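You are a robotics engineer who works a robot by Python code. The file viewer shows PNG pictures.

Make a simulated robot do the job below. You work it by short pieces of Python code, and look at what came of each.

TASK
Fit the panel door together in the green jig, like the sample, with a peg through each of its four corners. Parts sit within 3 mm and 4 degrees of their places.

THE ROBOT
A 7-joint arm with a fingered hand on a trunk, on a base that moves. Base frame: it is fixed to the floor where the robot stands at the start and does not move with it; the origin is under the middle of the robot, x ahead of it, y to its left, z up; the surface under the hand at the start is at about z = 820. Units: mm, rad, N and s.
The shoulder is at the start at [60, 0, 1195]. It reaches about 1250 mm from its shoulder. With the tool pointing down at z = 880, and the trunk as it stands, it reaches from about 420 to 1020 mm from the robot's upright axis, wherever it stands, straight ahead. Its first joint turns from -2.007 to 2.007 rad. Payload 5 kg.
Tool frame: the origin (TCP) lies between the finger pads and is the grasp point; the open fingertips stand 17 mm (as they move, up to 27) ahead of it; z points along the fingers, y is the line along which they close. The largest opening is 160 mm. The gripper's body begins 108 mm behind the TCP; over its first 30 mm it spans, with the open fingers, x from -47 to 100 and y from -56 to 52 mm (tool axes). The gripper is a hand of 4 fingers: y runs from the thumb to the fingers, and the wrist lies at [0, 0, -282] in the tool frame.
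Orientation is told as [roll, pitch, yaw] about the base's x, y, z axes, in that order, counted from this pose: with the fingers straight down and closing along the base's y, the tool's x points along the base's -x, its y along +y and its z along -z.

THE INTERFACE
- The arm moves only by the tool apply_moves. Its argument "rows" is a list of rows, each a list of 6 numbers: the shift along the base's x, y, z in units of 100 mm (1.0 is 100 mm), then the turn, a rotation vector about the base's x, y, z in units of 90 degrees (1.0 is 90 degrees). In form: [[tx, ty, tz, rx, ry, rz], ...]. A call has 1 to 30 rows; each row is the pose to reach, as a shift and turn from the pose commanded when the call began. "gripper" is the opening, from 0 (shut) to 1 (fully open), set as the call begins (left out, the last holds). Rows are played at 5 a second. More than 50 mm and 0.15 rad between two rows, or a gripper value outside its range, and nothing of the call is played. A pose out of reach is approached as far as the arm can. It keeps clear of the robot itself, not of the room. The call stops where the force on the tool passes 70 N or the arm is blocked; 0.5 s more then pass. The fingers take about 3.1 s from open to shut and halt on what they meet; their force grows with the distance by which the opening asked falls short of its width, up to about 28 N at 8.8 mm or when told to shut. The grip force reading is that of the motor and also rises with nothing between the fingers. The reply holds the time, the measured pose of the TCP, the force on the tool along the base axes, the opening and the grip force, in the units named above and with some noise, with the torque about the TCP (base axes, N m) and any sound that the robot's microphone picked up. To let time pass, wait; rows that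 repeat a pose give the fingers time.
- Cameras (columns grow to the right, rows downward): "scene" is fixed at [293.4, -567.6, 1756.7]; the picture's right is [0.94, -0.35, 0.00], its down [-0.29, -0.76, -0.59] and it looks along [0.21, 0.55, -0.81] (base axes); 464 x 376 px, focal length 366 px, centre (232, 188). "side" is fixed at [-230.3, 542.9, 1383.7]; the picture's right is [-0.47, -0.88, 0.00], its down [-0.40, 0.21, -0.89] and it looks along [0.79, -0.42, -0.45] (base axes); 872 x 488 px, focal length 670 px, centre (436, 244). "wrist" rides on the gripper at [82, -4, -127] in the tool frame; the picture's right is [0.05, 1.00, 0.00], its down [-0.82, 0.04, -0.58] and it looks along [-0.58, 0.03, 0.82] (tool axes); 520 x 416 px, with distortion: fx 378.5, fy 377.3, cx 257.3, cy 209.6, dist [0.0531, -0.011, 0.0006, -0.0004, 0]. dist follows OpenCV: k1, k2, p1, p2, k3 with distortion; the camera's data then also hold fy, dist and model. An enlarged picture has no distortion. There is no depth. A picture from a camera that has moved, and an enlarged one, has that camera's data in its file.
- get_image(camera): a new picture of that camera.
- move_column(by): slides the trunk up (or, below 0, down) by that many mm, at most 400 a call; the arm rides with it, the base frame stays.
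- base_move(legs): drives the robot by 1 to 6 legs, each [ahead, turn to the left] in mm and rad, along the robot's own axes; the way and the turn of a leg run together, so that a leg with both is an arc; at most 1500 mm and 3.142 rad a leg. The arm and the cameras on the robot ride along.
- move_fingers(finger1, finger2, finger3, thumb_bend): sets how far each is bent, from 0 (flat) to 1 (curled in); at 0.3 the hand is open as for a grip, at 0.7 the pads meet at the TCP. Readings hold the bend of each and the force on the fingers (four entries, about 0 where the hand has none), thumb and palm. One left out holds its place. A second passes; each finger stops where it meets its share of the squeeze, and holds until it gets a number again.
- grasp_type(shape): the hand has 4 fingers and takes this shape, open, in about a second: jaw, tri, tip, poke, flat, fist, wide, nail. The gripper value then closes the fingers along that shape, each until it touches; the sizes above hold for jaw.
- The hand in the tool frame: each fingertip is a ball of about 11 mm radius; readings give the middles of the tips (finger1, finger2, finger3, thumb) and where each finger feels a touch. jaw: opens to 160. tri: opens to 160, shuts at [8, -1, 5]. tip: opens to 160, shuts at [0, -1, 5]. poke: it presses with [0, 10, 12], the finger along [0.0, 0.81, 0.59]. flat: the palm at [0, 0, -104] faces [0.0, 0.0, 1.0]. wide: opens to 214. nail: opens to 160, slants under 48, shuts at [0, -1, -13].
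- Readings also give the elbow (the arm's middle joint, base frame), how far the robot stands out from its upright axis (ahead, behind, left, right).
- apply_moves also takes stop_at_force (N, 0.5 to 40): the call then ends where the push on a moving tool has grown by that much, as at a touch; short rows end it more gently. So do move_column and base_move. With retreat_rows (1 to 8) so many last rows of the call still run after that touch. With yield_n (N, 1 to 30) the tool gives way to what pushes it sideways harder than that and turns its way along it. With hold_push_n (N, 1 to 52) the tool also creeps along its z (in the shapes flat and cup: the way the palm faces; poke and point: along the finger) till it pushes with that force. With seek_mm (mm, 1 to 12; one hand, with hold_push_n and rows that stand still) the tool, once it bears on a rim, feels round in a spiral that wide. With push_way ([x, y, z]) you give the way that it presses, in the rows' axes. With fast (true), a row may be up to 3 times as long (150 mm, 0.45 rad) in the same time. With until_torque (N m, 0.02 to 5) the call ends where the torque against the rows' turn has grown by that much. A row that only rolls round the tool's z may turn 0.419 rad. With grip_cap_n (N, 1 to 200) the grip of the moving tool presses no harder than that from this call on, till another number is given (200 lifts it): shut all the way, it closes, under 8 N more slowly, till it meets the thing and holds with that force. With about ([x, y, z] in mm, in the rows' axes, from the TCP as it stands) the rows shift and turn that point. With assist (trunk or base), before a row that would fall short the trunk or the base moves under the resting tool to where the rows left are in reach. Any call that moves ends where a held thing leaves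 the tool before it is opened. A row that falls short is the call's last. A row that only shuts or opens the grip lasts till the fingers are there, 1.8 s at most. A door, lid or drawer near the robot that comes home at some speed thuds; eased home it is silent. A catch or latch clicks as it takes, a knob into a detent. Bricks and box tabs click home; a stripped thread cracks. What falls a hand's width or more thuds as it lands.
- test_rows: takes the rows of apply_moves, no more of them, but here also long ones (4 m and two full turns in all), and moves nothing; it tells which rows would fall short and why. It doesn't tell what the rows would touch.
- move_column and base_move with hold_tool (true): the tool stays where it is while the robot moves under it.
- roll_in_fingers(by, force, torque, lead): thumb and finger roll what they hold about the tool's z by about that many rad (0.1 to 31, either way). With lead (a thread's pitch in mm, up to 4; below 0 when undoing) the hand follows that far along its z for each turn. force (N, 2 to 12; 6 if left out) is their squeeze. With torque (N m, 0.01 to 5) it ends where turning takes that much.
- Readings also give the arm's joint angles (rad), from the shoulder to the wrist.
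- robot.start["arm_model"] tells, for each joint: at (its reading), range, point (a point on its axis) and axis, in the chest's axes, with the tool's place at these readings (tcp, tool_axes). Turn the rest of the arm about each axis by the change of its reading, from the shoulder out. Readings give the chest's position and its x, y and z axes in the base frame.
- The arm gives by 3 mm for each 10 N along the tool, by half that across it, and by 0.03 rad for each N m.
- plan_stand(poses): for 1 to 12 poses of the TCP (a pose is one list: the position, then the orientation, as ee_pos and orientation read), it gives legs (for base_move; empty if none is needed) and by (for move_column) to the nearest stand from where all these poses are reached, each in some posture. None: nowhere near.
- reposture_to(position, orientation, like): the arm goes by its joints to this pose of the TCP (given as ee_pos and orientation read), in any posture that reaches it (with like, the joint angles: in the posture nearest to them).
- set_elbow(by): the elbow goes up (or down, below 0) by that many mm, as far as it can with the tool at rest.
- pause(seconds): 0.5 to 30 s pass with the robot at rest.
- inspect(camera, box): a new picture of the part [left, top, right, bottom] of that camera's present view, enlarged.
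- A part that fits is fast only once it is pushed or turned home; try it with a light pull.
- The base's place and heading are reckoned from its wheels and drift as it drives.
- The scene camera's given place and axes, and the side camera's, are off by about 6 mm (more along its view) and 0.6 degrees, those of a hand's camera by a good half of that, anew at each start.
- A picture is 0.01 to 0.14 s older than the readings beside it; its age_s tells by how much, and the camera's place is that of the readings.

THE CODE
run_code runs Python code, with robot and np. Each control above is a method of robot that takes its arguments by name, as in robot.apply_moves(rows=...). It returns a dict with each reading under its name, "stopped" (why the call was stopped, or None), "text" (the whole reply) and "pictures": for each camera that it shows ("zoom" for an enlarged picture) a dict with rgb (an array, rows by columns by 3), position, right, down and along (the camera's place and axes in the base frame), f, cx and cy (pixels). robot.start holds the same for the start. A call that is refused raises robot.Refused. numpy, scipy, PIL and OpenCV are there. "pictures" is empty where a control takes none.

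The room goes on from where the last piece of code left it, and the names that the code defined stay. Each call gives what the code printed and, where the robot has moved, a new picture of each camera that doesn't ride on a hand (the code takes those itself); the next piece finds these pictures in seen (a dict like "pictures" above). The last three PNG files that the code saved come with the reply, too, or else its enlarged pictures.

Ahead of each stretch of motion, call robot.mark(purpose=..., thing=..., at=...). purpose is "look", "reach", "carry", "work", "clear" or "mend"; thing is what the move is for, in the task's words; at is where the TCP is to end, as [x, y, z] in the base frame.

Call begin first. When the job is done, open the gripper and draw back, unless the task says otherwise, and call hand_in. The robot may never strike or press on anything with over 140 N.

Request:
begin()

```text
The code runs in /workdir/runs/start0.
time: 0.0
ee_pos: [533.2, 351.7, 1148.7]
orientation: [0.0, -0.001, -0.001]
ft_force: [0.7, 0.3, 0.1]
torque: [0.0, 0.01, -0.02]
width: 160.2
grasp_force: 0.0
shape: jaw
bend: [0.3, 0.3, 0.3, 0.3]
finger forces: [0.0, 0.0, 0.0, 0.0, 0.1, 0.0]
fingertips: [[30.7, 90.4, 6.9], [0.6, 89.7, 7.8], [-29.0, 89.5, 6.9], [-0.1, -92.1, 3.6]]
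joint angles: [-0.574, 0.297, 0.075, 1.885, -0.026, 0.962, -0.908]
elbow: [216.0, 103.3, 1662.0]
trunk travel left (down, up): [-550.0, 440.0]
robot x, y, heading: [0.5, -1.3, -0.001]
stands out: [601.0, 310.0, 454.0, 350.0]
chest position: [0.4, 0.7, 1195.4]
chest axes: [[1.0, 0.0, -0.0001], [0.0, 1.0, -0.0002], [0.0001, 0.0002, 1.0]]
at 0 s; pictures: scene, side
```

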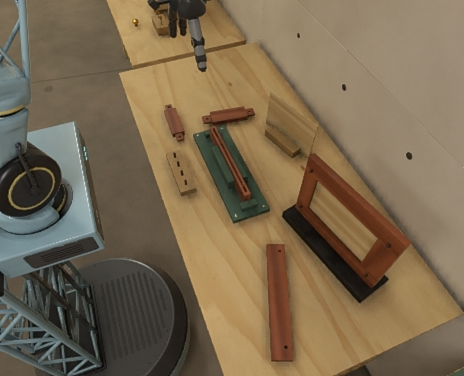

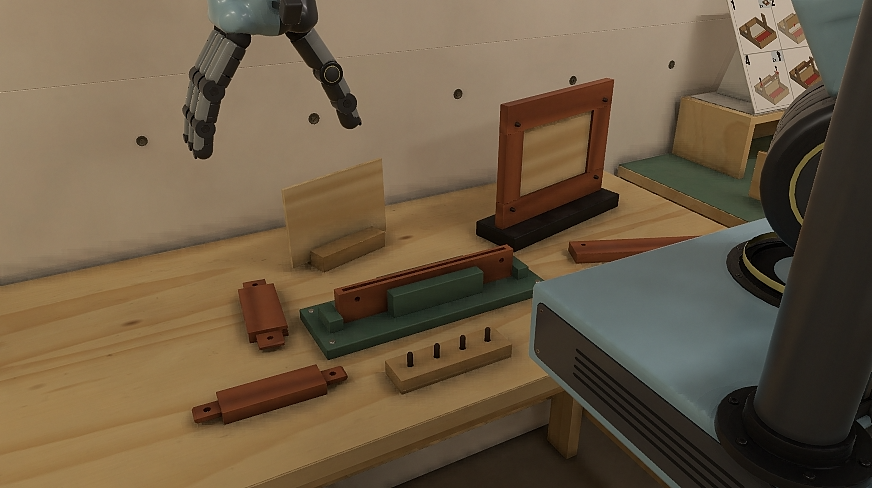

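```python
import pickle, os
from PIL import Image
print(robot.start.keys())
print(robot.start['arm_model'])
for k,v in robot.start['pictures'].items():
    print(k,{a:b for a,b in v.items() if a!='rgb'})
def zoom(cam,box,name):
    r=robot.inspect(camera=cam,box=box)
    p=r['pictures']['zoom']
    Image.fromarray(np.asarray(p['rgb']).astype(np.uint8)).save(name+'.png')
    print(name,np.asarray(p['rgb']).shape,{a:b for a,b in p.items() if a!='rgb'})
    return p
Z={}
Z['s1']=zoom('side',[290,230,550,376],'s1')
Z['s2']=zoom('side',[180,260,380,440],'s2')
Z['s3']=zoom('side',[460,65,640,260],'s3')
```

```text
dict_keys(['stopped', 'text', 'time', 'ee_pos', 'orientation', 'ft_force', 'torque', 'width', 'grasp_force', 'shape', 'bend', 'finger forces', 'fingertips', 'joint angles', 'elbow', 'trunk travel left (down, up)', 'robot x, y, heading', 'stands out', 'chest position', 'chest axes', 'pictures', 'arm_model'])
{'at': [-0.57474, 0.29601, 0.07575, 1.88443, -0.0267, 0.96203, -0.90827], 'range': [[-1.95477, 1.95477], [-0.31416, 2.70526], [-2.56563, 2.56563], [0.03491, 2.56563], [-2.86234, 2.86234], [-2.00713, 2.00713], [-3.00197, 3.00197]], 'point': [[59.9, -0.2, -99.9], [59.9, -0.2, 0.1], [96.6, 23.5, 143.3], [214.9, 104.0, 465.0], [330.5, 192.7, 416.2], [533.2, 350.8, 237.0], [533.2, 350.9, 167.0]], 'axis': [[0.0001, 0.0002, -1.0], [-0.5436, 0.8393, 0.0001], [0.2448, 0.1584, 0.9566], [-0.6028, 0.7976, 0.0222], [0.6468, 0.5047, -0.5717], [-0.615, 0.7885, 0.0003], [0.0, 0.0004, -1.0]], 'slides': [False, False, False, False, False, False, False], 'tcp': [533.2, 350.9, -44.7], 'tool_axes': [[-1.0, 0.0001, 0.0], [0.0001, 1.0, 0.0004], [0.0, 0.0004, -1.0]]}
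scene {'position': array([ 293.4, -567.6, 1756.7]), 'right': array([ 0.9358, -0.3525,  0.    ]), 'down': array([-0.2858, -0.7588, -0.5853]), 'along': array([ 0.2063,  0.5477, -0.8108]), 'f': 365.5, 'cx': 232.0, 'cy': 188.0, 'age_s': 0.026}
wrist {'position': array([ 452.1,  347.5, 1276.7]), 'right': array([-5.240e-02,  9.987e-01,  1.000e-04]), 'down': array([0.8158, 0.0428, 0.5767]), 'along': array([ 0.5759,  0.0304, -0.8169]), 'f': 378.5, 'cx': 257.3, 'cy': 209.6, 'fy': 377.3, 'dist': array([ 0.0531, -0.011 ,  0.0006, -0.0004,  0.    ]), 'model': 'radial', 'age_s': 0.029}
side {'position': array([-230.3,  542.9, 1383.7]), 'right': array([-0.4712, -0.882 ,  0.    ]), 'down': array([-0.3955,  0.2113, -0.8938]), 'along': array([ 0.7884, -0.4212, -0.4484]), 'f': 670.4, 'cx': 436.0, 'cy': 244.0, 'age_s': 0.035}
s1 (488, 872, 3) {'position': array([-230.3,  542.9, 1383.7]), 'right': array([-0.4712, -0.882 ,  0.    ]), 'down': array([-0.3955,  0.2113, -0.8938]), 'along': array([ 0.7884, -0.4212, -0.4484]), 'f': 2240.7, 'cx': 489.5, 'cy': 46.8, 'age_s': 0.035}
s2 (488, 872, 3) {'position': array([-230.3,  542.9, 1383.7]), 'right': array([-0.4712, -0.882 ,  0.    ]), 'down': array([-0.3955,  0.2113, -0.8938]), 'along': array([ 0.7884, -0.4212, -0.4484]), 'f': 1817.5, 'cx': 858.9, 'cy': -43.4, 'age_s': 0.035}
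s3 (488, 872, 3) {'position': array([-230.3,  542.9, 1383.7]), 'right': array([-0.4712, -0.882 ,  0.    ]), 'down': array([-0.3955,  0.2113, -0.8938]), 'along': array([ 0.7884, -0.4212, -0.4484]), 'f': 1677.7, 'cx': 150.7, 'cy': 448.0, 'age_s': 0.035}
at 0 s; pictures: s1.png, s2.png, s3.png
```

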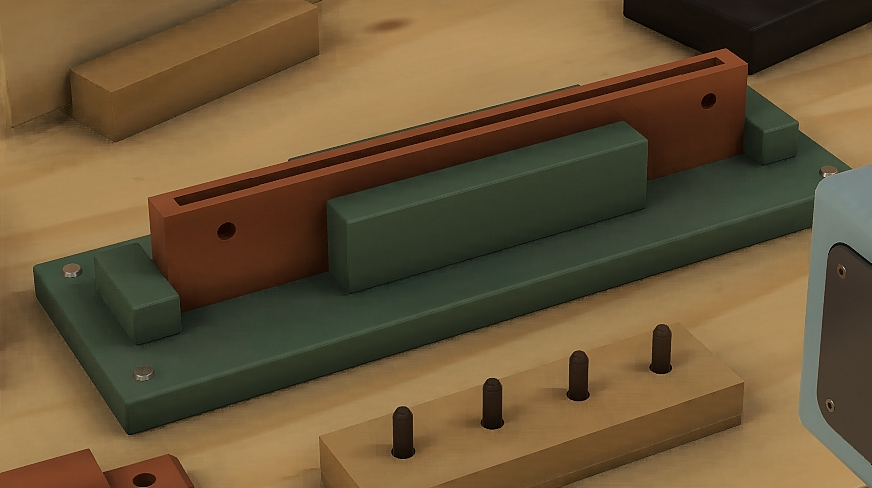

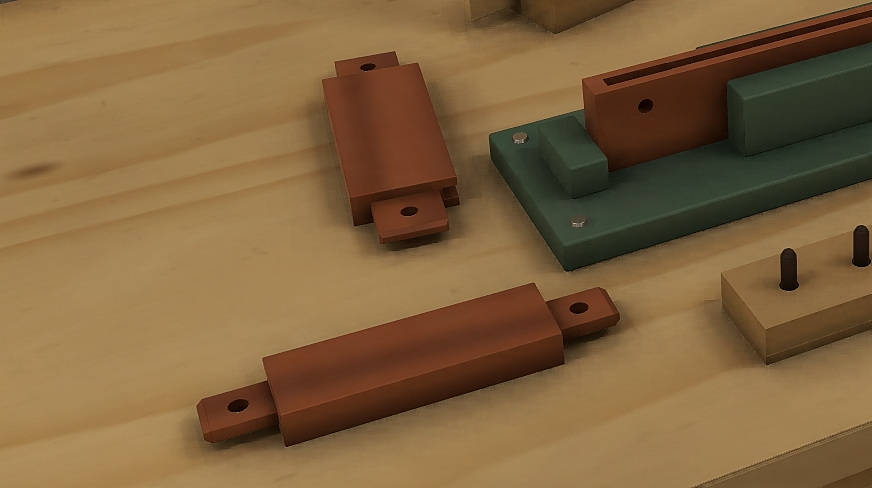

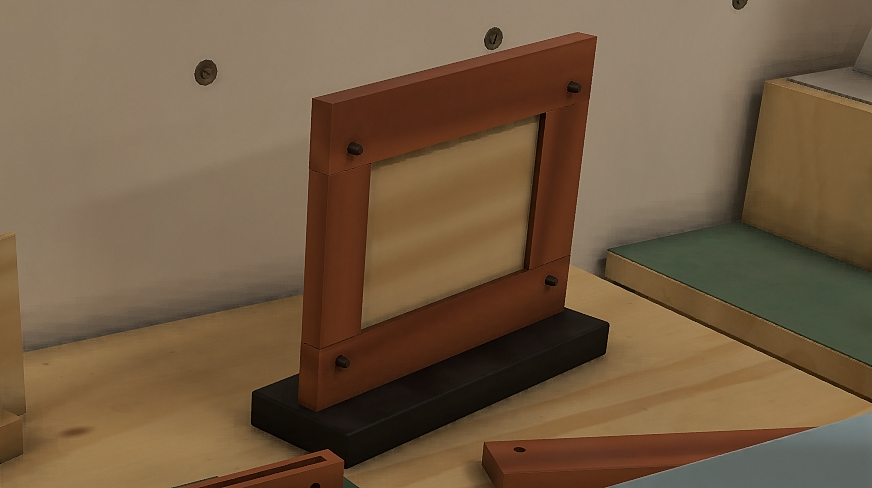

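```python
Z['c1']=zoom('scene',[180,110,290,230],'c1')
Z['c2']=zoom('scene',[150,85,265,165],'c2')
r=robot.get_image(camera='wrist'); W0=r['pictures']['wrist']; Image.fromarray(W0['rgb']).save('w0.png')
```

```text
c1 (376, 464, 3) {'position': array([ 293.4, -567.6, 1756.7]), 'right': array([ 0.9358, -0.3525,  0.    ]), 'down': array([-0.2858, -0.7588, -0.5853]), 'along': array([ 0.2063,  0.5477, -0.8108]), 'f': 1145.3, 'cx': 222.6, 'cy': 244.4, 'age_s': 0.026}
c2 (376, 464, 3) {'position': array([ 293.4, -567.6, 1756.7]), 'right': array([ 0.9358, -0.3525,  0.    ]), 'down': array([-0.2858, -0.7588, -0.5853]), 'along': array([ 0.2063,  0.5477, -0.8108]), 'f': 1474.8, 'cx': 330.9, 'cy': 442.2, 'age_s': 0.026}
at 0 s; pictures: c1.png, c2.png, w0.png
```

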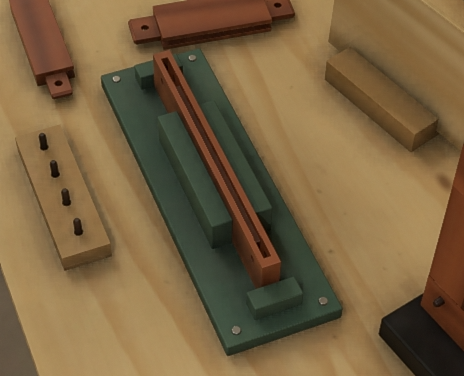

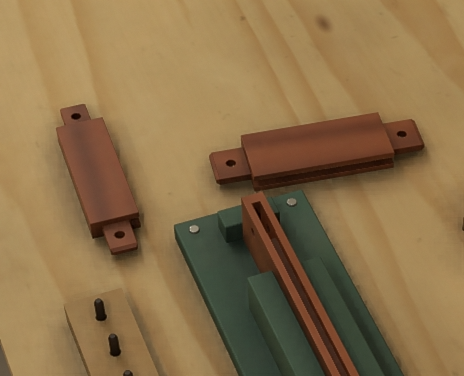

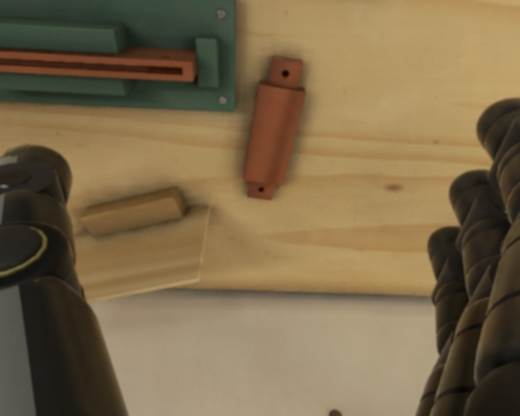

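```python
Z['c3']=zoom('scene',[220,235,340,370],'c3')
Z['c4']=zoom('scene',[245,85,345,170],'c4')
Z['c5']=zoom('scene',[270,145,420,310],'c5')
```

```text
c3 (376, 464, 3) {'position': array([ 293.4, -567.6, 1756.7]), 'right': array([ 0.9358, -0.3525,  0.    ]), 'down': array([-0.2858, -0.7588, -0.5853]), 'along': array([ 0.2063,  0.5477, -0.8108]), 'f': 1018.0, 'cx': 98.3, 'cy': -130.9, 'age_s': 0.026}
c4 (376, 464, 3) {'position': array([ 293.4, -567.6, 1756.7]), 'right': array([ 0.9358, -0.3525,  0.    ]), 'down': array([-0.2858, -0.7588, -0.5853]), 'along': array([ 0.2063,  0.5477, -0.8108]), 'f': 1616.9, 'cx': -46.7, 'cy': 455.6, 'age_s': 0.026}
c5 (376, 464, 3) {'position': array([ 293.4, -567.6, 1756.7]), 'right': array([ 0.9358, -0.3525,  0.    ]), 'down': array([-0.2858, -0.7588, -0.5853]), 'along': array([ 0.2063,  0.5477, -0.8108]), 'f': 832.9, 'cx': -25.5, 'cy': 98.0, 'age_s': 0.026}
at 0 s; pictures: c3.png, c4.png, c5.png
```

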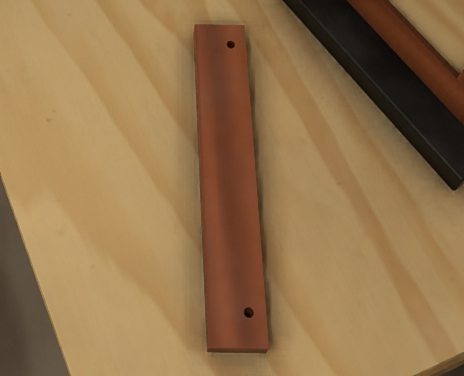

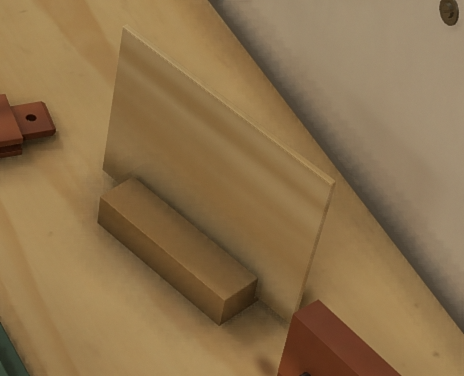

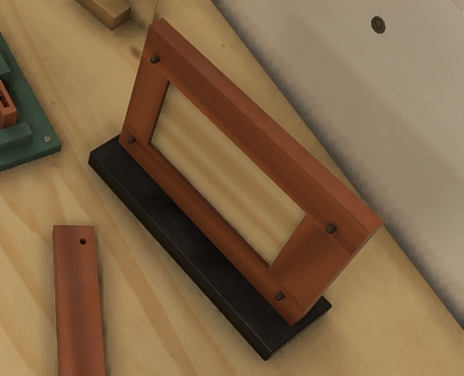

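```python
import cv2
from PIL import ImageDraw
def ray(p,u,v):
    if 'dist' in p and p.get('dist') is not None:
        K=np.array([[p['f'],0,p['cx']],[0,p.get('fy',p['f']),p['cy']],[0,0,1]])
        x,y=cv2.undistortPoints(np.array([[[u,v]]],float),K,np.array(p['dist'],float))[0,0]
    else:
        x=(u-p['cx'])/p['f'];y=(v-p['cy'])/p.get('fy',p['f'])
    d=np.array(p['along'])+x*np.array(p['right'])+y*np.array(p['down'])
    return np.array(p['position'],float),d/np.linalg.norm(d)
def onz(p,u,v,z):
    o,d=ray(p,u,v); return o+d*(z-o[2])/d[2]
def onplane(p,u,v,P,n):
    o,d=ray(p,u,v); n=np.array(n,float); return o+d*((np.array(P)-o)@n)/(d@n)
def tri(*obs):
    A=np.zeros((3,3));b=np.zeros(3);rs=[]
    for p,u,v in obs:
        o,d=ray(p,u,v);M=np.eye(3)-np.outer(d,d);A+=M;b+=M@o;rs.append((o,M))
    X=np.linalg.solve(A,b)
    return X.round(1),[round(float(np.linalg.norm(M@(X-o))),1) for o,M in rs]
def proj(p,X):
    d=np.array(X,float)-p['position']
    x=d@p['right']/(d@p['along']);y=d@p['down']/(d@p['along'])
    if 'dist' in p and p.get('dist') is not None:
        k1,k2,p1,p2,k3=p['dist'];r2=x*x+y*y;f=1+k1*r2+k2*r2*r2+k3*r2**3
        x,y=x*f+2*p1*x*y+p2*(r2+2*x*x),y*f+p1*(r2+2*y*y)+2*p2*x*y
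    return np.array([p['cx']+p['f']*x,p['cy']+p.get('fy',p['f'])*y])
def zoom(cam,box,name,up=1):
    r=robot.inspect(camera=cam,box=box)
    p=r['pictures']['zoom']
    im=Image.fromarray(np.asarray(p['rgb']).astype(np.uint8))
    if up!=1:
        im=im.resize((im.width*up,im.height*up),Image.BICUBIC)
        p=dict(p);p['f']*=up;p['cx']=p['cx']*up;p['cy']=p['cy']*up
        if 'fy' in p:p['fy']*=up
        p['rgb']=np.array(im)
    im.save(name+'.png');Z[name]=p
    return p
zoom('side',[295,270,420,365],'a1')
zoom('side',[440,230,560,310],'a2')
zoom('scene',[180,115,280,230],'a3',2)
```

```text
at 0 s; pictures: a1.png, a2.png, a3.png
```

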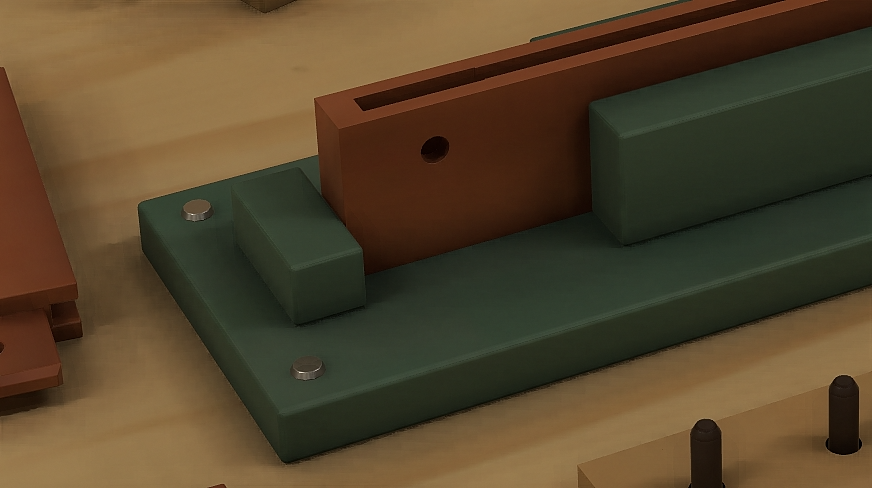

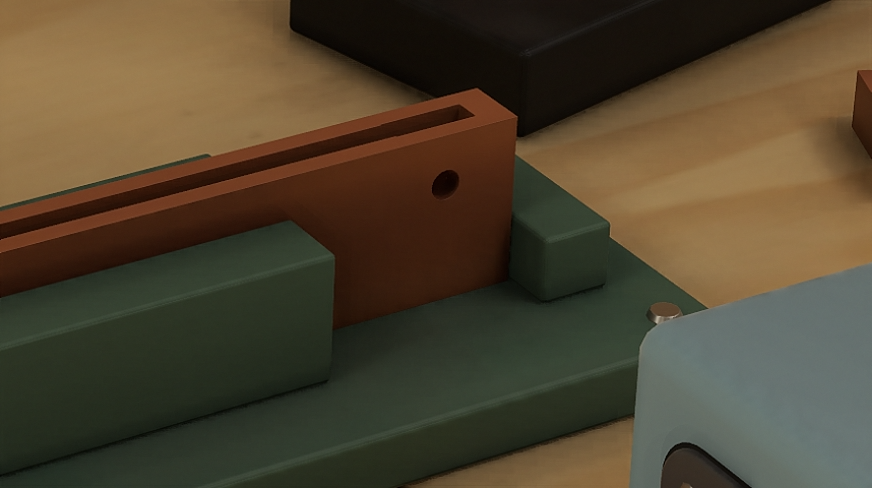

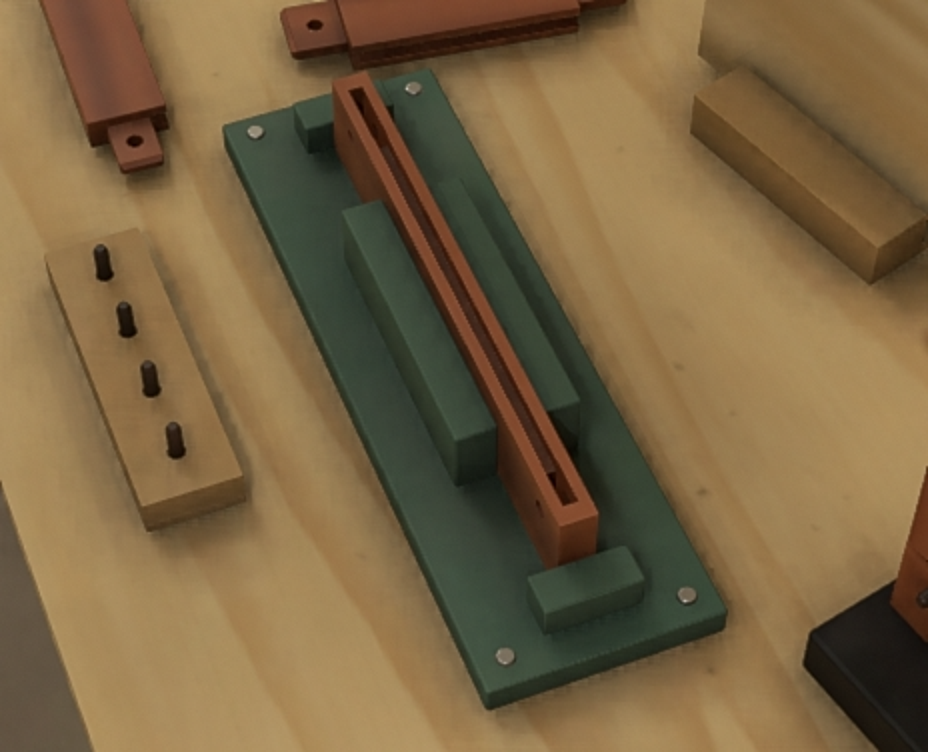

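```python
zoom('wrist',[100,0,250,120],'b1',2)
zoom('wrist',[180,45,380,205],'b2',2)
zoom('wrist',[60,170,230,306],'b3',2)
print({a:b for a,b in Z['b1'].items() if a!='rgb'})
```

```text
{'position': array([ 452.1,  347.5, 1276.7]), 'right': array([-5.240e-02,  9.987e-01,  1.000e-04]), 'down': array([0.8158, 0.0428, 0.5767]), 'along': array([ 0.5759,  0.0304, -0.8169]), 'f': 2653.2, 'cx': 1089.8, 'cy': 1455.4, 'age_s': 0.029}
at 0 s; pictures: b1.png, b2.png, b3.png
```

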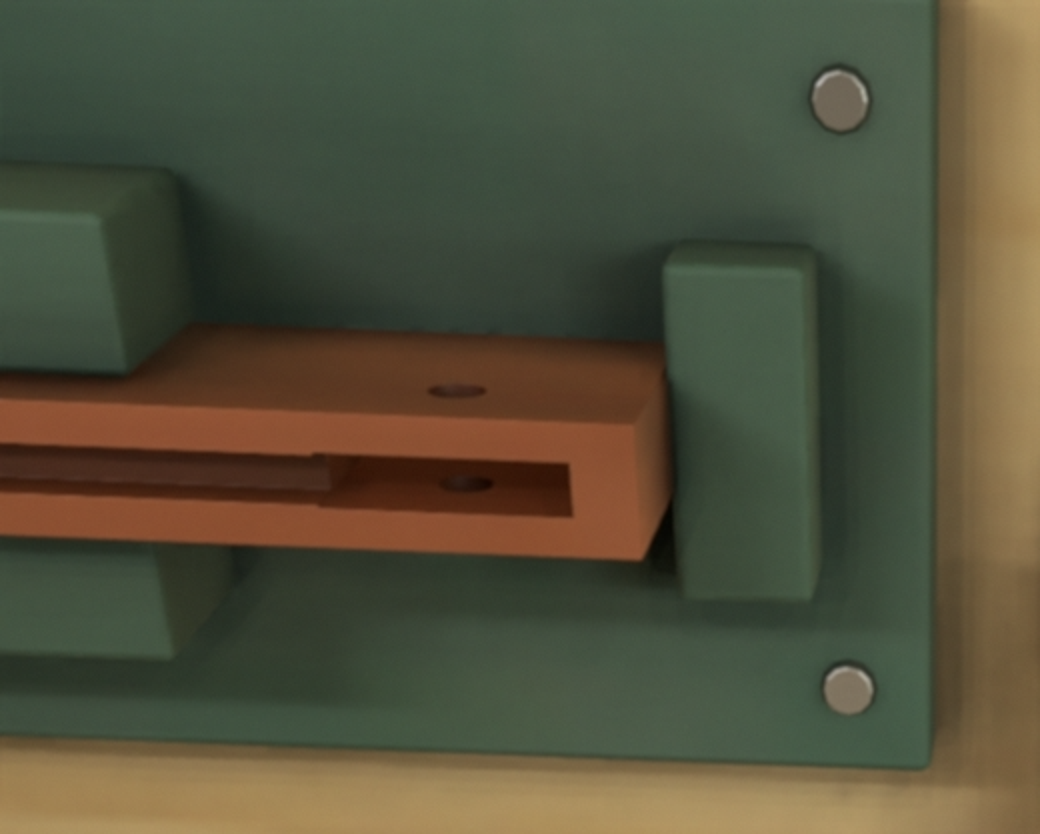

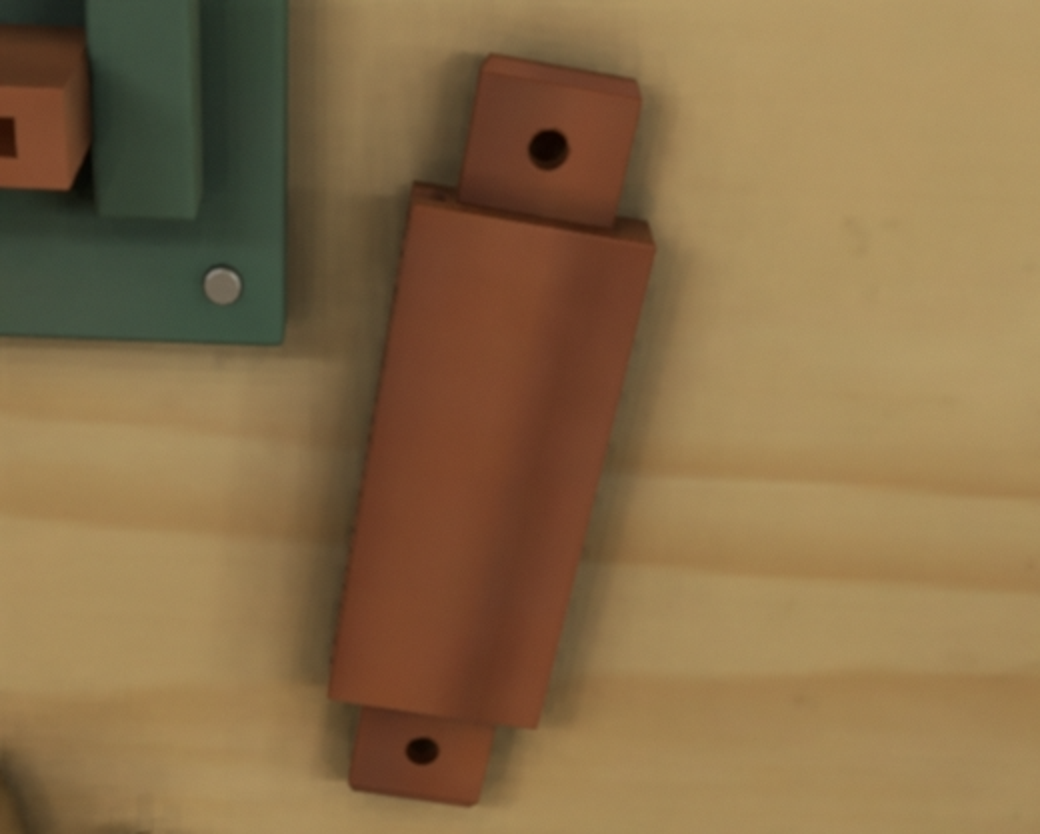

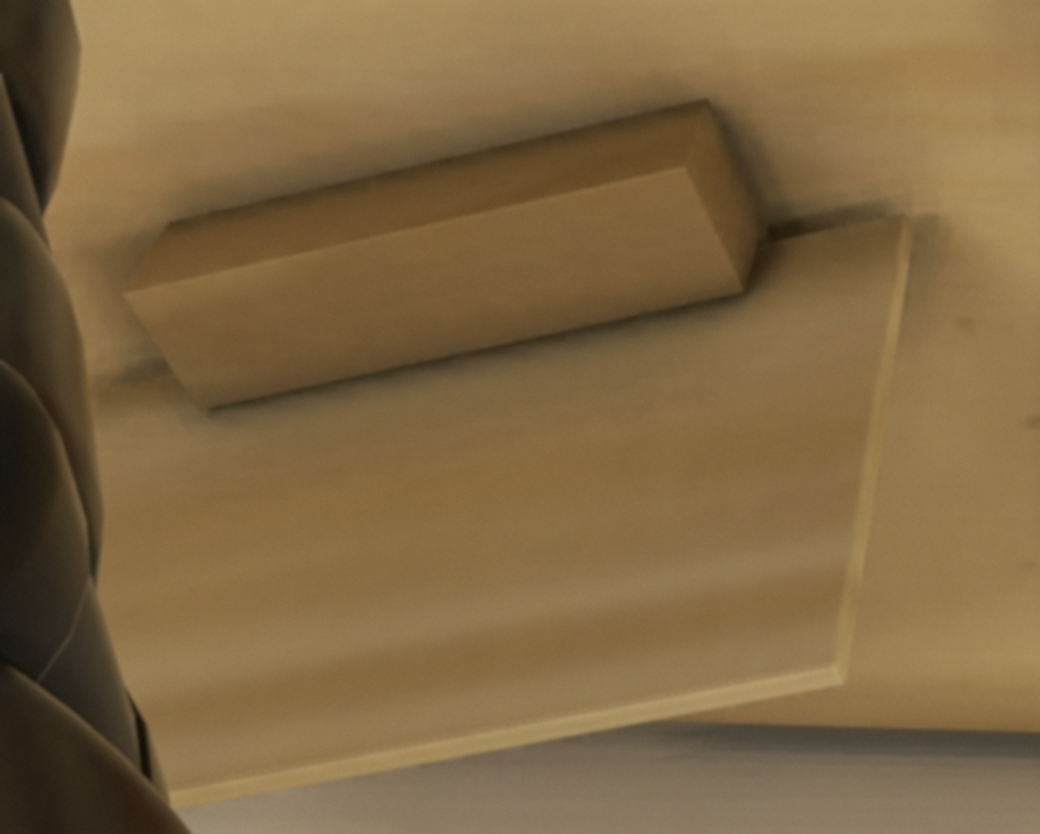

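```python
zoom('side',[260,150,410,280],'a4')
zoom('side',[375,315,520,397],'a5')
zoom('side',[185,350,355,435],'a6')
```

```text
at 0 s; pictures: a4.png, a5.png, a6.png
```

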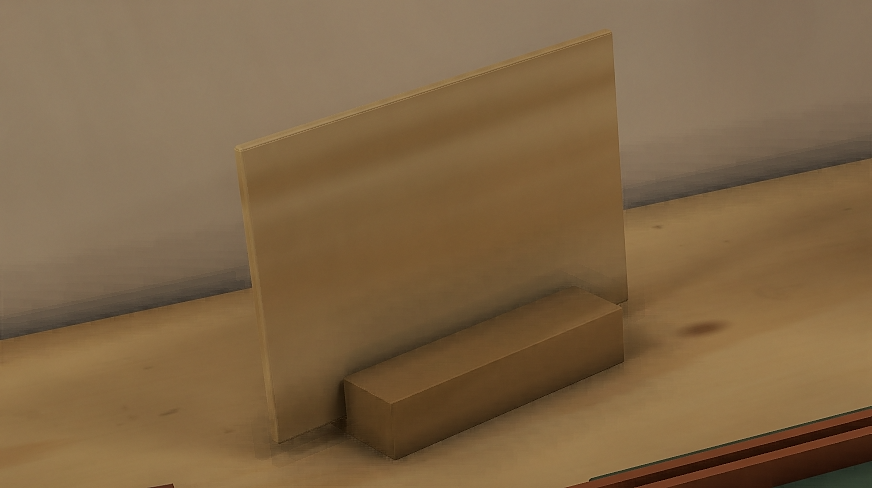

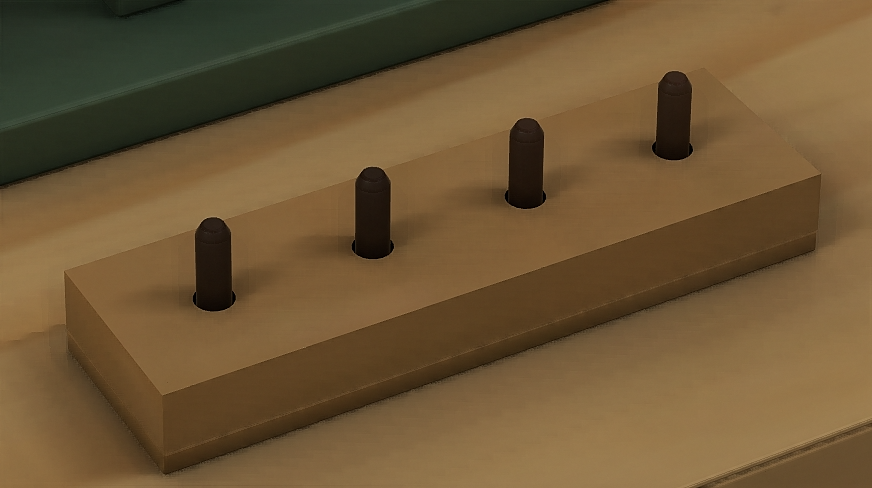

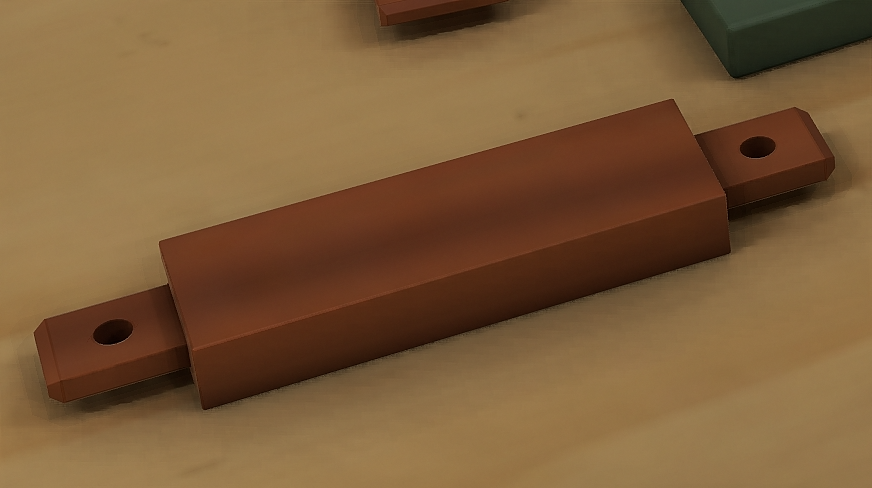

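```python
zoom('scene',[150,95,230,160],'a7',2)
zoom('side',[555,200,705,284],'a8')
zoom('scene',[245,235,325,368],'a9',2)
```

```text
at 0 s; pictures: a7.png, a8.png, a9.png
```

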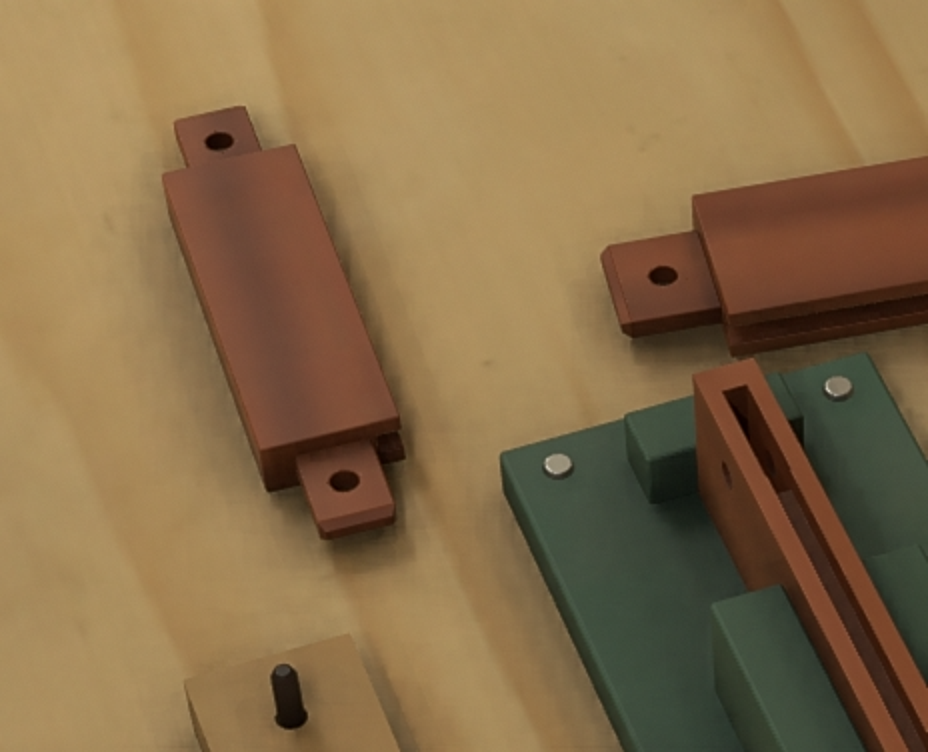

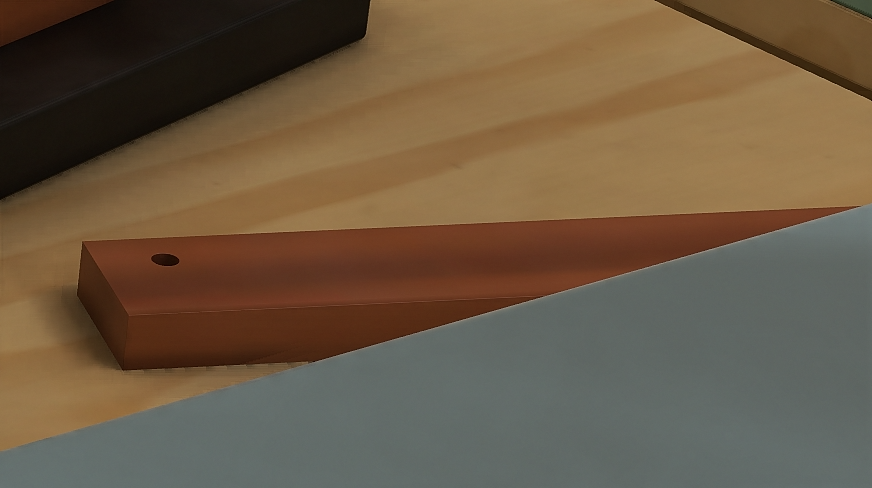

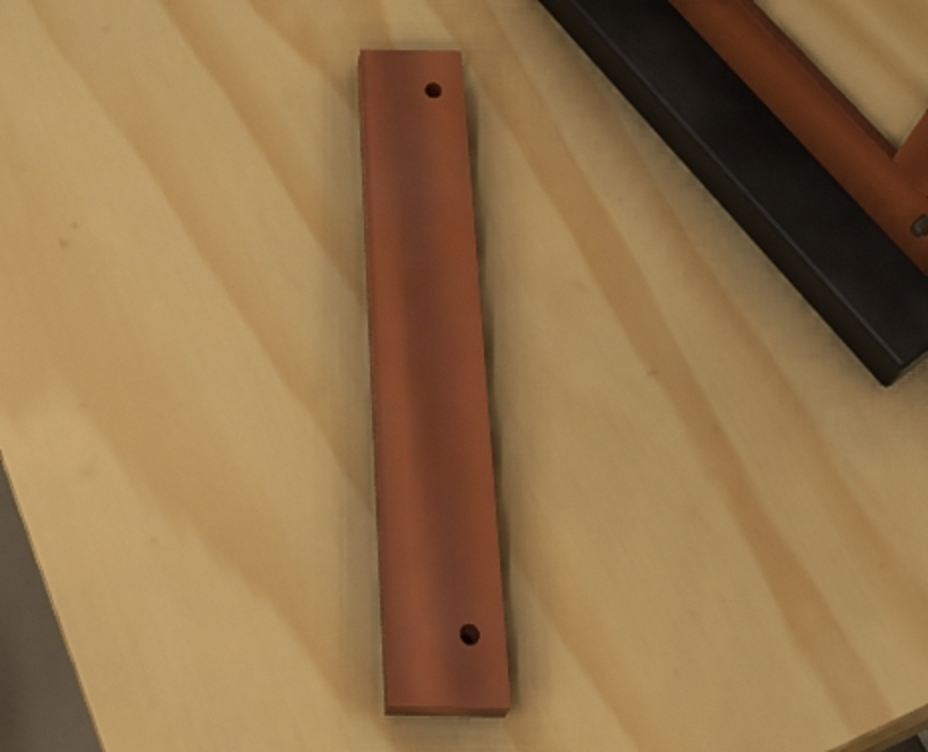

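```python
from scipy.optimize import least_squares
from scipy.spatial.transform import Rotation as Rot
def camof(p):
    if np.allclose(p['position'],robot.start['pictures']['scene']['position'],atol=.2): return 'scene'
    if np.allclose(p['position'],robot.start['pictures']['side']['position'],atol=.2): return 'side'
    return 'wrist'
OBS={
'sLn':[('a1',339,128),('a7',694,375),('b1',635,423)],
'sLf':[('a1',315,98),('a7',750,359),('b1',644,560)],
'sRn':[('a2',517,117),('a3',560,526)],
'sRf':[('a2',477,88),('a3',598,513)],
'mLn':[('a1',362,111),('a7',723,391),('b1',569,463)],
'mLf':[('a1',353,98),('a7',746,385),('b1',573,517)],
'mRn':[('a2',475,116),('a3',562,506)],
'mRf':[('a2',460,104),('a3',578,501)],
'hL':[('a1',435,149),('a7',727,473),('b1',457,391)],
'hR':[('a2',445,184),('a3',539,507)],
'scLn':[('a1',308,366),('a7',558,464),('b1',839,100)],
'scLf':[('a1',197,207),('a7',838,386),('b1',848,690)],
'scRn':[('a2',665,309),('a3',505,656)],
'Ah1':[('s2',409,211.5),('a7',663,275),('b2',548,149)],
'Ah2':[('s2',368,67),('c2',401,134),('b2',422,750)],
'A1':[('s2',351,197),('a7',693,197),('b2',655,247)],
'A2':[('s2',456,177),('a7',728,316),('b2',412,201)],
'A3':[('s2',322,79),('c2',379,113),('b2',537,728)],
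'A4':[('s2',417,63),('c2',393,152),('b2',329,697)],
'Bh1':[('a6',113,332),('a7',219,141)],
'Bh2':[('a6',757,147),('a7',344,481)],
'B1':[('a6',192,349),('a7',163,175)],
'B2':[('a6',159,241),('a7',295,145)],
'B3':[('a6',725,193),('a7',262,450)],
'B4':[('a6',673,98),('a7',399,416)],
'B1b':[('a6',203,410)],
'B3b':[('a6',731,252),('a7',267,491)],
'p1':[('a5',213,223),('a7',283,670)],
'p2':[('a5',373,172),('a3',125,306)],
'p3':[('a5',526,123),('a3',149,365)],
'p4':[('a5',674,76),('a3',174,427)],
'p1b':[('a5',214,299),('a7',291,718)],
'k1':[('a5',163,395),('a7',185,682)],
'k2':[('a5',64,271),('a7',349,634)],
'k3':[('a5',821,173),('a3',141,507)],
'k4':[('a5',705,68),('a3',243,477)],
'k3b':[('a5',815,250),('a3',147,531)],
'PtL':[('a4',239,148),('c4',124.5,27),('b3',840,675)],
'PtR':[('a4',610,31),('c4',333,182)],
'PbL':[('a4',278,443),('c4',103,174),('b3',903,216)],
'r1':[('a4',391,403),('c4',99,200),('b3',686,167)],
'r2':[('a4',622,307),('c4',222,301),('b3',124,294)],
'r3':[('a4',344,378),('c4',134,177),('b3',744,291)],
'r4':[('a4',574,286),('c4',258,277),('b3',209,408)],
'r1b':[('a4',395,460),('c4',98,221),('b3',707,99)],
'r2b':[('a4',624,361),('c4',220,325),('b3',170,224)],
'T1':[('a8',128,316),('a9',361,50)],
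'T2':[('a8',82,241),('a9',462,51)],
'Th':[('a8',165,260),('a9',433,90)],
'smL':[('s3',331,103),('c5',150,26)],
'smR':[('s3',597,36),('c5',372,234)],
}
del OBS['B1b']
def corr(p,c):
    q=dict(p);R=Rot.from_rotvec(c[3:]).as_matrix()
    q['position']=np.array(p['position'])+c[:3]
    for k in('right','down','along'):q[k]=R@np.array(p[k])
    return q
names=list(OBS)
X0=np.array([tri(*[(Z[n],u,v) for n,u,v in OBS[k]])[0] for k in names])
for k in names: print(k,tri(*[(Z[n],u,v) for n,u,v in OBS[k]]))
cams=['scene','side','wrist']
def res(x):
    C={c:x[6*i:6*i+6] for i,c in enumerate(cams)}
    X=x[18:].reshape(-1,3);r=[]
    for k,P in zip(names,X):
        for n,u,v in OBS[k]:
            r+=list((proj(corr(Z[n],C[camof(Z[n])]),P)-[u,v])/1.5)
    for c in cams:
        s=.55 if c=='wrist' else 1
        r+=list(C[c][:3]/(4*s))+list(C[c][3:]/(0.007*s))
    d=dict(zip(names,X))
    for grp in (['sLn','sLf','sRn','sRf','mLn','mLf','mRn','mRf'],['A1','A2','A3','A4','B1','B2','B3','B4','T1','T2','Th'],['B3b','k3b','r1b','r2b'],['scLn','scLf','scRn'],['smL','smR']):
        zz=np.array([d[g][2] for g in grp]);r+=list((zz-zz.mean())/.3)
    return np.array(r)
s=least_squares(res,np.r_[np.zeros(18),X0.ravel()],loss='soft_l1',x_scale=np.r_[np.tile([1,1,1,.001,.001,.001],3),np.ones(X0.size)])
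CC={c:s.x[6*i:6*i+6] for i,c in enumerate(cams)};PT=dict(zip(names,s.x[18:].reshape(-1,3)))
np.set_printoptions(precision=3,suppress=True,linewidth=150)
print(CC,s.cost)
for k in names: print(k,PT[k].round(1),[np.round(proj(corr(Z[n],CC[camof(Z[n])]),PT[k])-[u,v],1).tolist() for n,u,v in OBS[k]])
```

```text
sLn (array([543.7, 284. , 892.7]), [6.7, 12.6, 8.8])
sLf (array([561.4, 284.5, 893.2]), [6.6, 13.3, 9.6])
sRn (array([543.7, -16.4, 894.6]), [7.4, 7.4])
sRf (array([561.9, -16. , 895. ]), [7.5, 7.5])
mLn (array([549.5, 274.9, 892.6]), [6.6, 12.6, 8.7])
mLf (array([556.6, 274.9, 893. ]), [6.7, 12.9, 9.0])
mRn (array([548.6,  -6.7, 894.9]), [7.6, 7.6])
mRf (array([556.1,  -6.9, 895. ]), [7.5, 7.5])
hL (array([544.1, 256.7, 878.1]), [6.6, 12.5, 9.0])
hR (array([542.9,   5.6, 880.6]), [7.6, 7.6])
scLn (array([508.1, 309.1, 844.6]), [6.6, 13.4, 9.2])
scLf (array([595.9, 310.3, 846.4]), [6.4, 13.1, 8.8])
scRn (array([508.7, -43.2, 847.3]), [8.2, 8.2])
Ah1 (array([563.7, 380.6, 840.4]), [5.9, 13.4, 8.8])
Ah2 (array([717.4, 361.6, 842.4]), [6.1, 12.6, 7.8])
A1 (array([581.7, 405.1, 846.5]), [5.9, 13.5, 8.8])
A2 (array([575.2, 351.7, 845.4]), [6.3, 13.4, 8.6])
A3 (array([706.7, 390. , 847.5]), [6.4, 12.7, 7.5])
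A4 (array([699.8, 337.2, 847.4]), [6.1, 12.6, 8.0])
Bh1 (array([443.9, 484.2, 843.8]), [9.2, 9.2])
Bh2 (array([441.1, 327.4, 842.2]), [9.2, 9.2])
B1 (array([422.8, 469.8, 848.7]), [9.5, 9.5])
B2 (array([465.2, 468.5, 848.8]), [9.4, 9.4])
B3 (array([420.8, 342.8, 847.8]), [9.1, 9.1])
B4 (array([462.7, 341.7, 848.1]), [9.0, 9.0])
B3b (array([420. , 342.9, 830.3]), [9.1, 9.1])
p1 (array([401.1, 235.6, 870.1]), [8.8, 8.8])
p2 (array([402.7, 195.7, 869.3]), [8.8, 8.8])
p3 (array([403.5, 156.3, 869.1]), [8.7, 8.7])
p4 (array([404.3, 116.6, 868.8]), [8.8, 8.8])
p1b (array([400.9, 235.6, 849.9]), [9.1, 9.1])
k1 (array([376.4, 259.5, 849.8]), [9.2, 9.2])
k2 (array([424.9, 260.5, 850.2]), [9.2, 9.2])
k3 (array([379.3,  91.7, 849.4]), [8.9, 8.9])
k4 (array([428.7,  91.9, 848.9]), [8.7, 8.7])
k3b (array([379.7,  92.2, 828.1]), [8.5, 8.5])
PtL (array([756.8, 292.4, 977.3]), [6.7, 11.2, 7.5])
PtR (array([818.6,  88.4, 978.3]), [6.6, 6.6])
PbL (array([752.6, 289. , 834.9]), [8.0, 14.4, 8.5])
r1 (array([728. , 244.2, 855.3]), [8.0, 13.9, 9.1])
r2 (array([770.7, 114.1, 854.7]), [8.4, 12.3, 9.1])
r3 (array([761.3, 255.2, 856.3]), [7.1, 11.9, 8.1])
r4 (array([805. , 125.6, 854.3]), [8.5, 10.7, 9.1])
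r1b (array([728.6, 244.8, 827.8]), [6.5, 11.5, 7.9])
r2b (array([772.5, 113.7, 825.4]), [7.9, 11.1, 8.6])
T1 (array([ 554.7, -159.2,  845.5]), [7.6, 7.6])
T2 (array([ 600.4, -177.6,  846.1]), [7.3, 7.3])
Th (array([ 578.1, -191.8,  846.2]), [7.2, 7.2])
smL (array([ 678.7,  -84. , 1084.2]), [7.0, 7.0])
smR (array([ 748.5, -374.5, 1084.7]), [5.5, 5.5])
{'scene': array([ 6.797,  0.562, -1.249,  0.003, -0.008, -0.007]), 'side': array([-2.268,  3.381, -3.719, -0.   ,  0.004,  0.005]), 'wrist': array([-0.456, -1.052,  1.406, -0.001, -0.003, -0.001])} 25.079584729956743
sLn [554.2 286.4 884.7] [[-0.5, 0.9], [-2.3, -0.2], [-0.7, 0.7]]
sLf [573.2 286.8 884.7] [[-1.8, 0.1], [3.3, -1.4], [-0.7, -1.2]]
sRn [558.5 -13.4 884.7] [[-0.3, -0.7], [-0.6, 0.5]]
sRf [577.2 -13.  884.7] [[-0.3, -0.0], [-0.1, 0.6]]
mLn [560.1 276.8 884.7] [[1.2, -0.3], [-0.9, 0.5], [0.5, 0.5]]
mLf [567.7 276.9 884.8] [[0.4, 0.4], [0.5, -0.2], [0.2, -0.1]]
mRn [563.7  -3.6 884.7] [[-0.1, -0.1], [-0.1, 0.3]]
mRf [571.3  -3.8 884.7] [[-0.3, 0.0], [-0.1, 0.6]]
hL [554.6 258.5 870.4] [[-0.3, -1.1], [-0.4, 1.4], [0.3, 0.0]]
hR [557.9   8.8 870.2] [[-0.3, -0.3], [-0.3, 0.7]]
scLn [518.3 311.9 836.5] [[-0.6, -1.4], [0.1, 0.4], [0.0, -0.3]]
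scLf [608.4 313.1 836.6] [[0.0, -0.1], [0.0, 0.4], [0.2, 0.0]]
scRn [523.2 -40.1 836.6] [[0.3, 0.7], [0.7, -0.4]]
Ah1 [576.  384.9 829.9] [[0.2, -0.7], [-0.0, 0.5], [0.4, -0.0]]
Ah2 [734.6 365.9 830. ] [[0.4, -0.2], [0.4, 0.1], [0.3, -0.1]]
A1 [594.8 410.3 835.2] [[-0.5, 0.1], [-0.3, -0.6], [-0.6, 0.0]]
A2 [587.4 355.3 835.2] [[1.0, -0.1], [-0.2, -0.0], [0.3, 0.2]]
A3 [723.1 395.3 835.3] [[0.1, 0.6], [-1.2, -0.6], [-0.2, 0.4]]
A4 [716.3 340.6 835.3] [[0.6, -0.1], [0.6, 0.5], [0.4, -0.1]]
Bh1 [461.9 494.3 829.8] [[-0.3, -0.3], [-0.2, 0.5]]
Bh2 [457.4 334.4 829.9] [[0.1, 0.1], [0.1, -0.1]]
B1 [440.3 479.5 835.2] [[0.4, 0.0], [-0.1, -0.9]]
B2 [483.5 478.3 835.2] [[0.4, 0.2], [0.1, -0.8]]
B3 [436.9 350.  835.3] [[-0.3, 0.1], [0.1, 0.5]]
B4 [479.6 348.9 835.4] [[-0.4, 0.6], [0.4, 0.8]]
B3b [436.1 350.1 817.4] [[-0.7, -0.2], [-0.1, 1.4]]
p1 [415.7 241.1 859.1] [[-0.0, -0.0], [-0.0, 0.0]]
p2 [417.  200.7 858.5] [[0.0, 0.0], [0.1, -0.1]]
p3 [417.6 161.  858.6] [[0.1, 0.1], [0.2, -0.3]]
p4 [418.1 121.  858.5] [[0.3, 0.2], [0.4, -0.7]]
p1b [415.6 241.2 838.6] [[0.2, 0.2], [0.1, -0.3]]
k1 [390.8 265.3 838.4] [[0.1, 0.1], [0.1, -0.2]]
k2 [440.2 266.4 838.7] [[0.4, 0.4], [0.3, -0.7]]
k3 [392.5  96.  839.1] [[0.3, 0.2], [0.4, -0.7]]
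k4 [442.7  96.1 838.4] [[0.3, 0.2], [0.3, -0.6]]
k3b [392.7  96.4 817.4] [[-0.4, -0.4], [-0.6, 0.9]]
PtL [775.  294.7 968.1] [[-0.6, -0.1], [0.8, -1.1], [-0.3, -0.4]]
PtR [839.3  92.2 968. ] [[-0.6, -0.7], [-0.4, 1.7]]
PbL [769.3 291.8 824.6] [[2.1, 0.3], [1.2, -3.5], [0.4, -0.1]]
r1 [743.3 246.3 846.2] [[0.0, 0.5], [1.0, -3.3], [-0.2, -0.2]]
r2 [784.9 113.9 847. ] [[0.2, 0.2], [0.9, -1.2], [-0.0, -0.3]]
r3 [777.5 257.  845.9] [[-0.0, 0.1], [-0.3, 0.2], [-0.0, 0.2]]
r4 [819.7 125.9 845.7] [[-2.6, 1.3], [-1.3, 0.6], [-0.8, 0.6]]
r1b [743.5 246.1 817.4] [[0.8, -1.0], [-0.6, 1.5], [0.7, 0.1]]
r2b [786.  113.6 817.4] [[-0.1, -0.5], [-1.1, 0.6], [-0.0, 0.2]]
T1 [ 569.  -156.9  835.2] [[0.4, -0.4], [-0.1, -0.8]]
T2 [ 615.5 -175.7  835.3] [[0.0, -0.0], [0.0, -0.1]]
Th [ 592.8 -190.1  835.3] [[-0.1, 0.3], [0.2, 0.2]]
smL [ 695.1  -81.9 1076.5] [[0.3, 0.7], [0.4, -0.8]]
smR [ 764.7 -374.9 1076.5] [[0.4, -0.0], [0.2, -0.6]]
at 0 s; pictures: none, as the robot has not moved
```

```python
def C_(n):
    p=Z[n] if isinstance(n,str) else n
    return corr(p,CC[camof(p)])
zt=829.9
print('A tenon',[onz(C_('b2'),u,v,zt).round(1) for u,v in[(458,203),(612,228),(481,73),(641,98),(349,786),(479,803)]],[onz(C_('b2'),u,v,zt-1.5).round(1) for u,v in[(490,55),(636,79)]])
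print('B tenon',[onz(C_('a6'),u,v,zt).round(1) for u,v in[(45,319),(61,380),(795,108),(823,158),(188,345),(724,188)]],[onz(C_('a6'),u,v,zt-1.5).round(1) for u,v in[(33,334),(48,386),(808,113),(835,158)]])
print('mortise',[onz(C_('b1'),u,v,884.7).round(1) for u,v in[(569,463),(573,517),(313,453),(318,506),(300,456),(305,502),(0,443),(0,492),(0,398),(0,537)]])
print('groove floor',tri((C_('b1'),331,489),(C_('a7'),795,487)), tri((C_('b1'),329,456),(C_('a7'),779,492)))
print('T',[onz(C_('a9'),u,v,835.3).round(1) for u,v in[(361,50),(462,51),(386,707),(510,708),(469,634),(433,90)]])
Z['scene0']=robot.start['pictures']['scene'];Z['side0']=robot.start['pictures']['side']
print('table',[onz(C_('scene0'),u,v,817.4).round(0) for u,v in[(119,73),(218,375),(258,43),(463,314),(345,372)]])
print('box',tri((C_('scene0'),74,123),(C_('side0'),537,283)))
print('sample base',[onz(C_('c5'),u,v,817.4).round(0) for u,v in[(89,163),(267,360),(331,312)]])
for n,(u,v),(u2,v2) in[('pegTL',(358,151),(152,60)),('pegTR',(577,89),(328,230)),('pegBL',(345,364),(129,141)),('pegBR',(554,283),(277,297))]:
    print(n,tri((C_('s3'),u,v),(C_('c5'),u2,v2)))
print('peg dia',np.linalg.norm(onz(C_('a5'),196,270,848)-onz(C_('a5'),232,270,848)),'hole dia',np.linalg.norm(onz(C_('b2'),528,149,zt)-onz(C_('b2'),569,149,zt)),np.linalg.norm(onplane(C_('b1'),428,391,PT['hL'],[1,0,0])-onplane(C_('b1'),486,391,PT['hL'],[1,0,0])))
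print('panel thick',onz(C_('b3'),835,664,968),onz(C_('b3'),846,684,968),onz(C_('b3'),400,753,968),onz(C_('b3'),404,772,968))
zoom('side',[490,100,560,140],'a10')
zoom('side',[245,315,305,355],'a11')
```

```text
A tenon [array([588.9, 365.7, 829.9]), array([592.7, 401. , 829.9]), array([560.7, 368.8, 829.9]), array([564.1, 404.1, 829.9]), array([747.3, 346.8, 829.9]), array([751. , 382.4, 829.9])] [array([557.2, 370.6, 828.4]), array([560.5, 402.8, 828.4])]
B tenon [array([474. , 507.7, 829.9]), array([450.2, 508.3, 829.9]), array([468.3, 320. , 829.9]), array([445.3, 321. , 829.9]), array([448.8, 479.4, 829.9]), array([445.6, 347.5, 829.9])] [array([471.7, 511.1, 828.4]), array([451.4, 511.2, 828.4]), array([466.6, 317.2, 828.4]), array([445.8, 317.7, 828.4])]
mortise [array([560.1, 276.8, 884.7]), array([567.7, 276.9, 884.7]), array([560.6, 240.2, 884.7]), array([568. , 240. , 884.7]), array([561.1, 238.3, 884.7]), array([567.5, 238.2, 884.7]), array([561.5, 195.6, 884.7]), array([568.4, 194.3, 884.7]), array([555.2, 196.7, 884.7]), array([574.8, 193.1, 884.7])]
groove floor (array([568.4, 240.2, 877.4]), [0.8, 0.8]) (array([563.7, 240.3, 877. ]), [0.7, 0.7])
T [array([ 568.8, -157.5,  835.3]), array([ 615.4, -175.8,  835.3]), array([ 454.8, -435.7,  835.3]), array([ 502.2, -454.2,  835.3]), array([ 499. , -422.4,  835.3]), array([ 592.8, -190. ,  835.3])]
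table [array([327., 782., 817.]), array([ 329., -418.,  817.]), array([949., 780., 817.]), array([ 960., -509.,  817.]), array([ 608., -518.,  817.])]
box (array([ 172.1,  231. , 1085.3]), [1.7, 1.7])
sample base [array([655., -82., 817.]), array([ 731., -392.,  817.]), array([ 833., -370.,  817.])]
pegTL (array([ 692.2, -103.4, 1042. ]), [0.6, 0.6])
pegTR (array([ 750.9, -347.3, 1041.6]), [0.4, 0.4])
pegBL (array([ 692.2, -103.8,  881.3]), [0.1, 0.1])
pegBR (array([ 750.5, -347.1,  881. ]), [0.2, 0.2])
peg dia 7.9125025911802975 hole dia 9.094409476945783 8.311507313887718
panel thick [772.322 293.91  968.   ] [777.567 295.779 968.   ] [801.111 208.57  968.   ] [806.52  208.551 968.   ]
at 0 s; pictures: a10.png, a11.png
```

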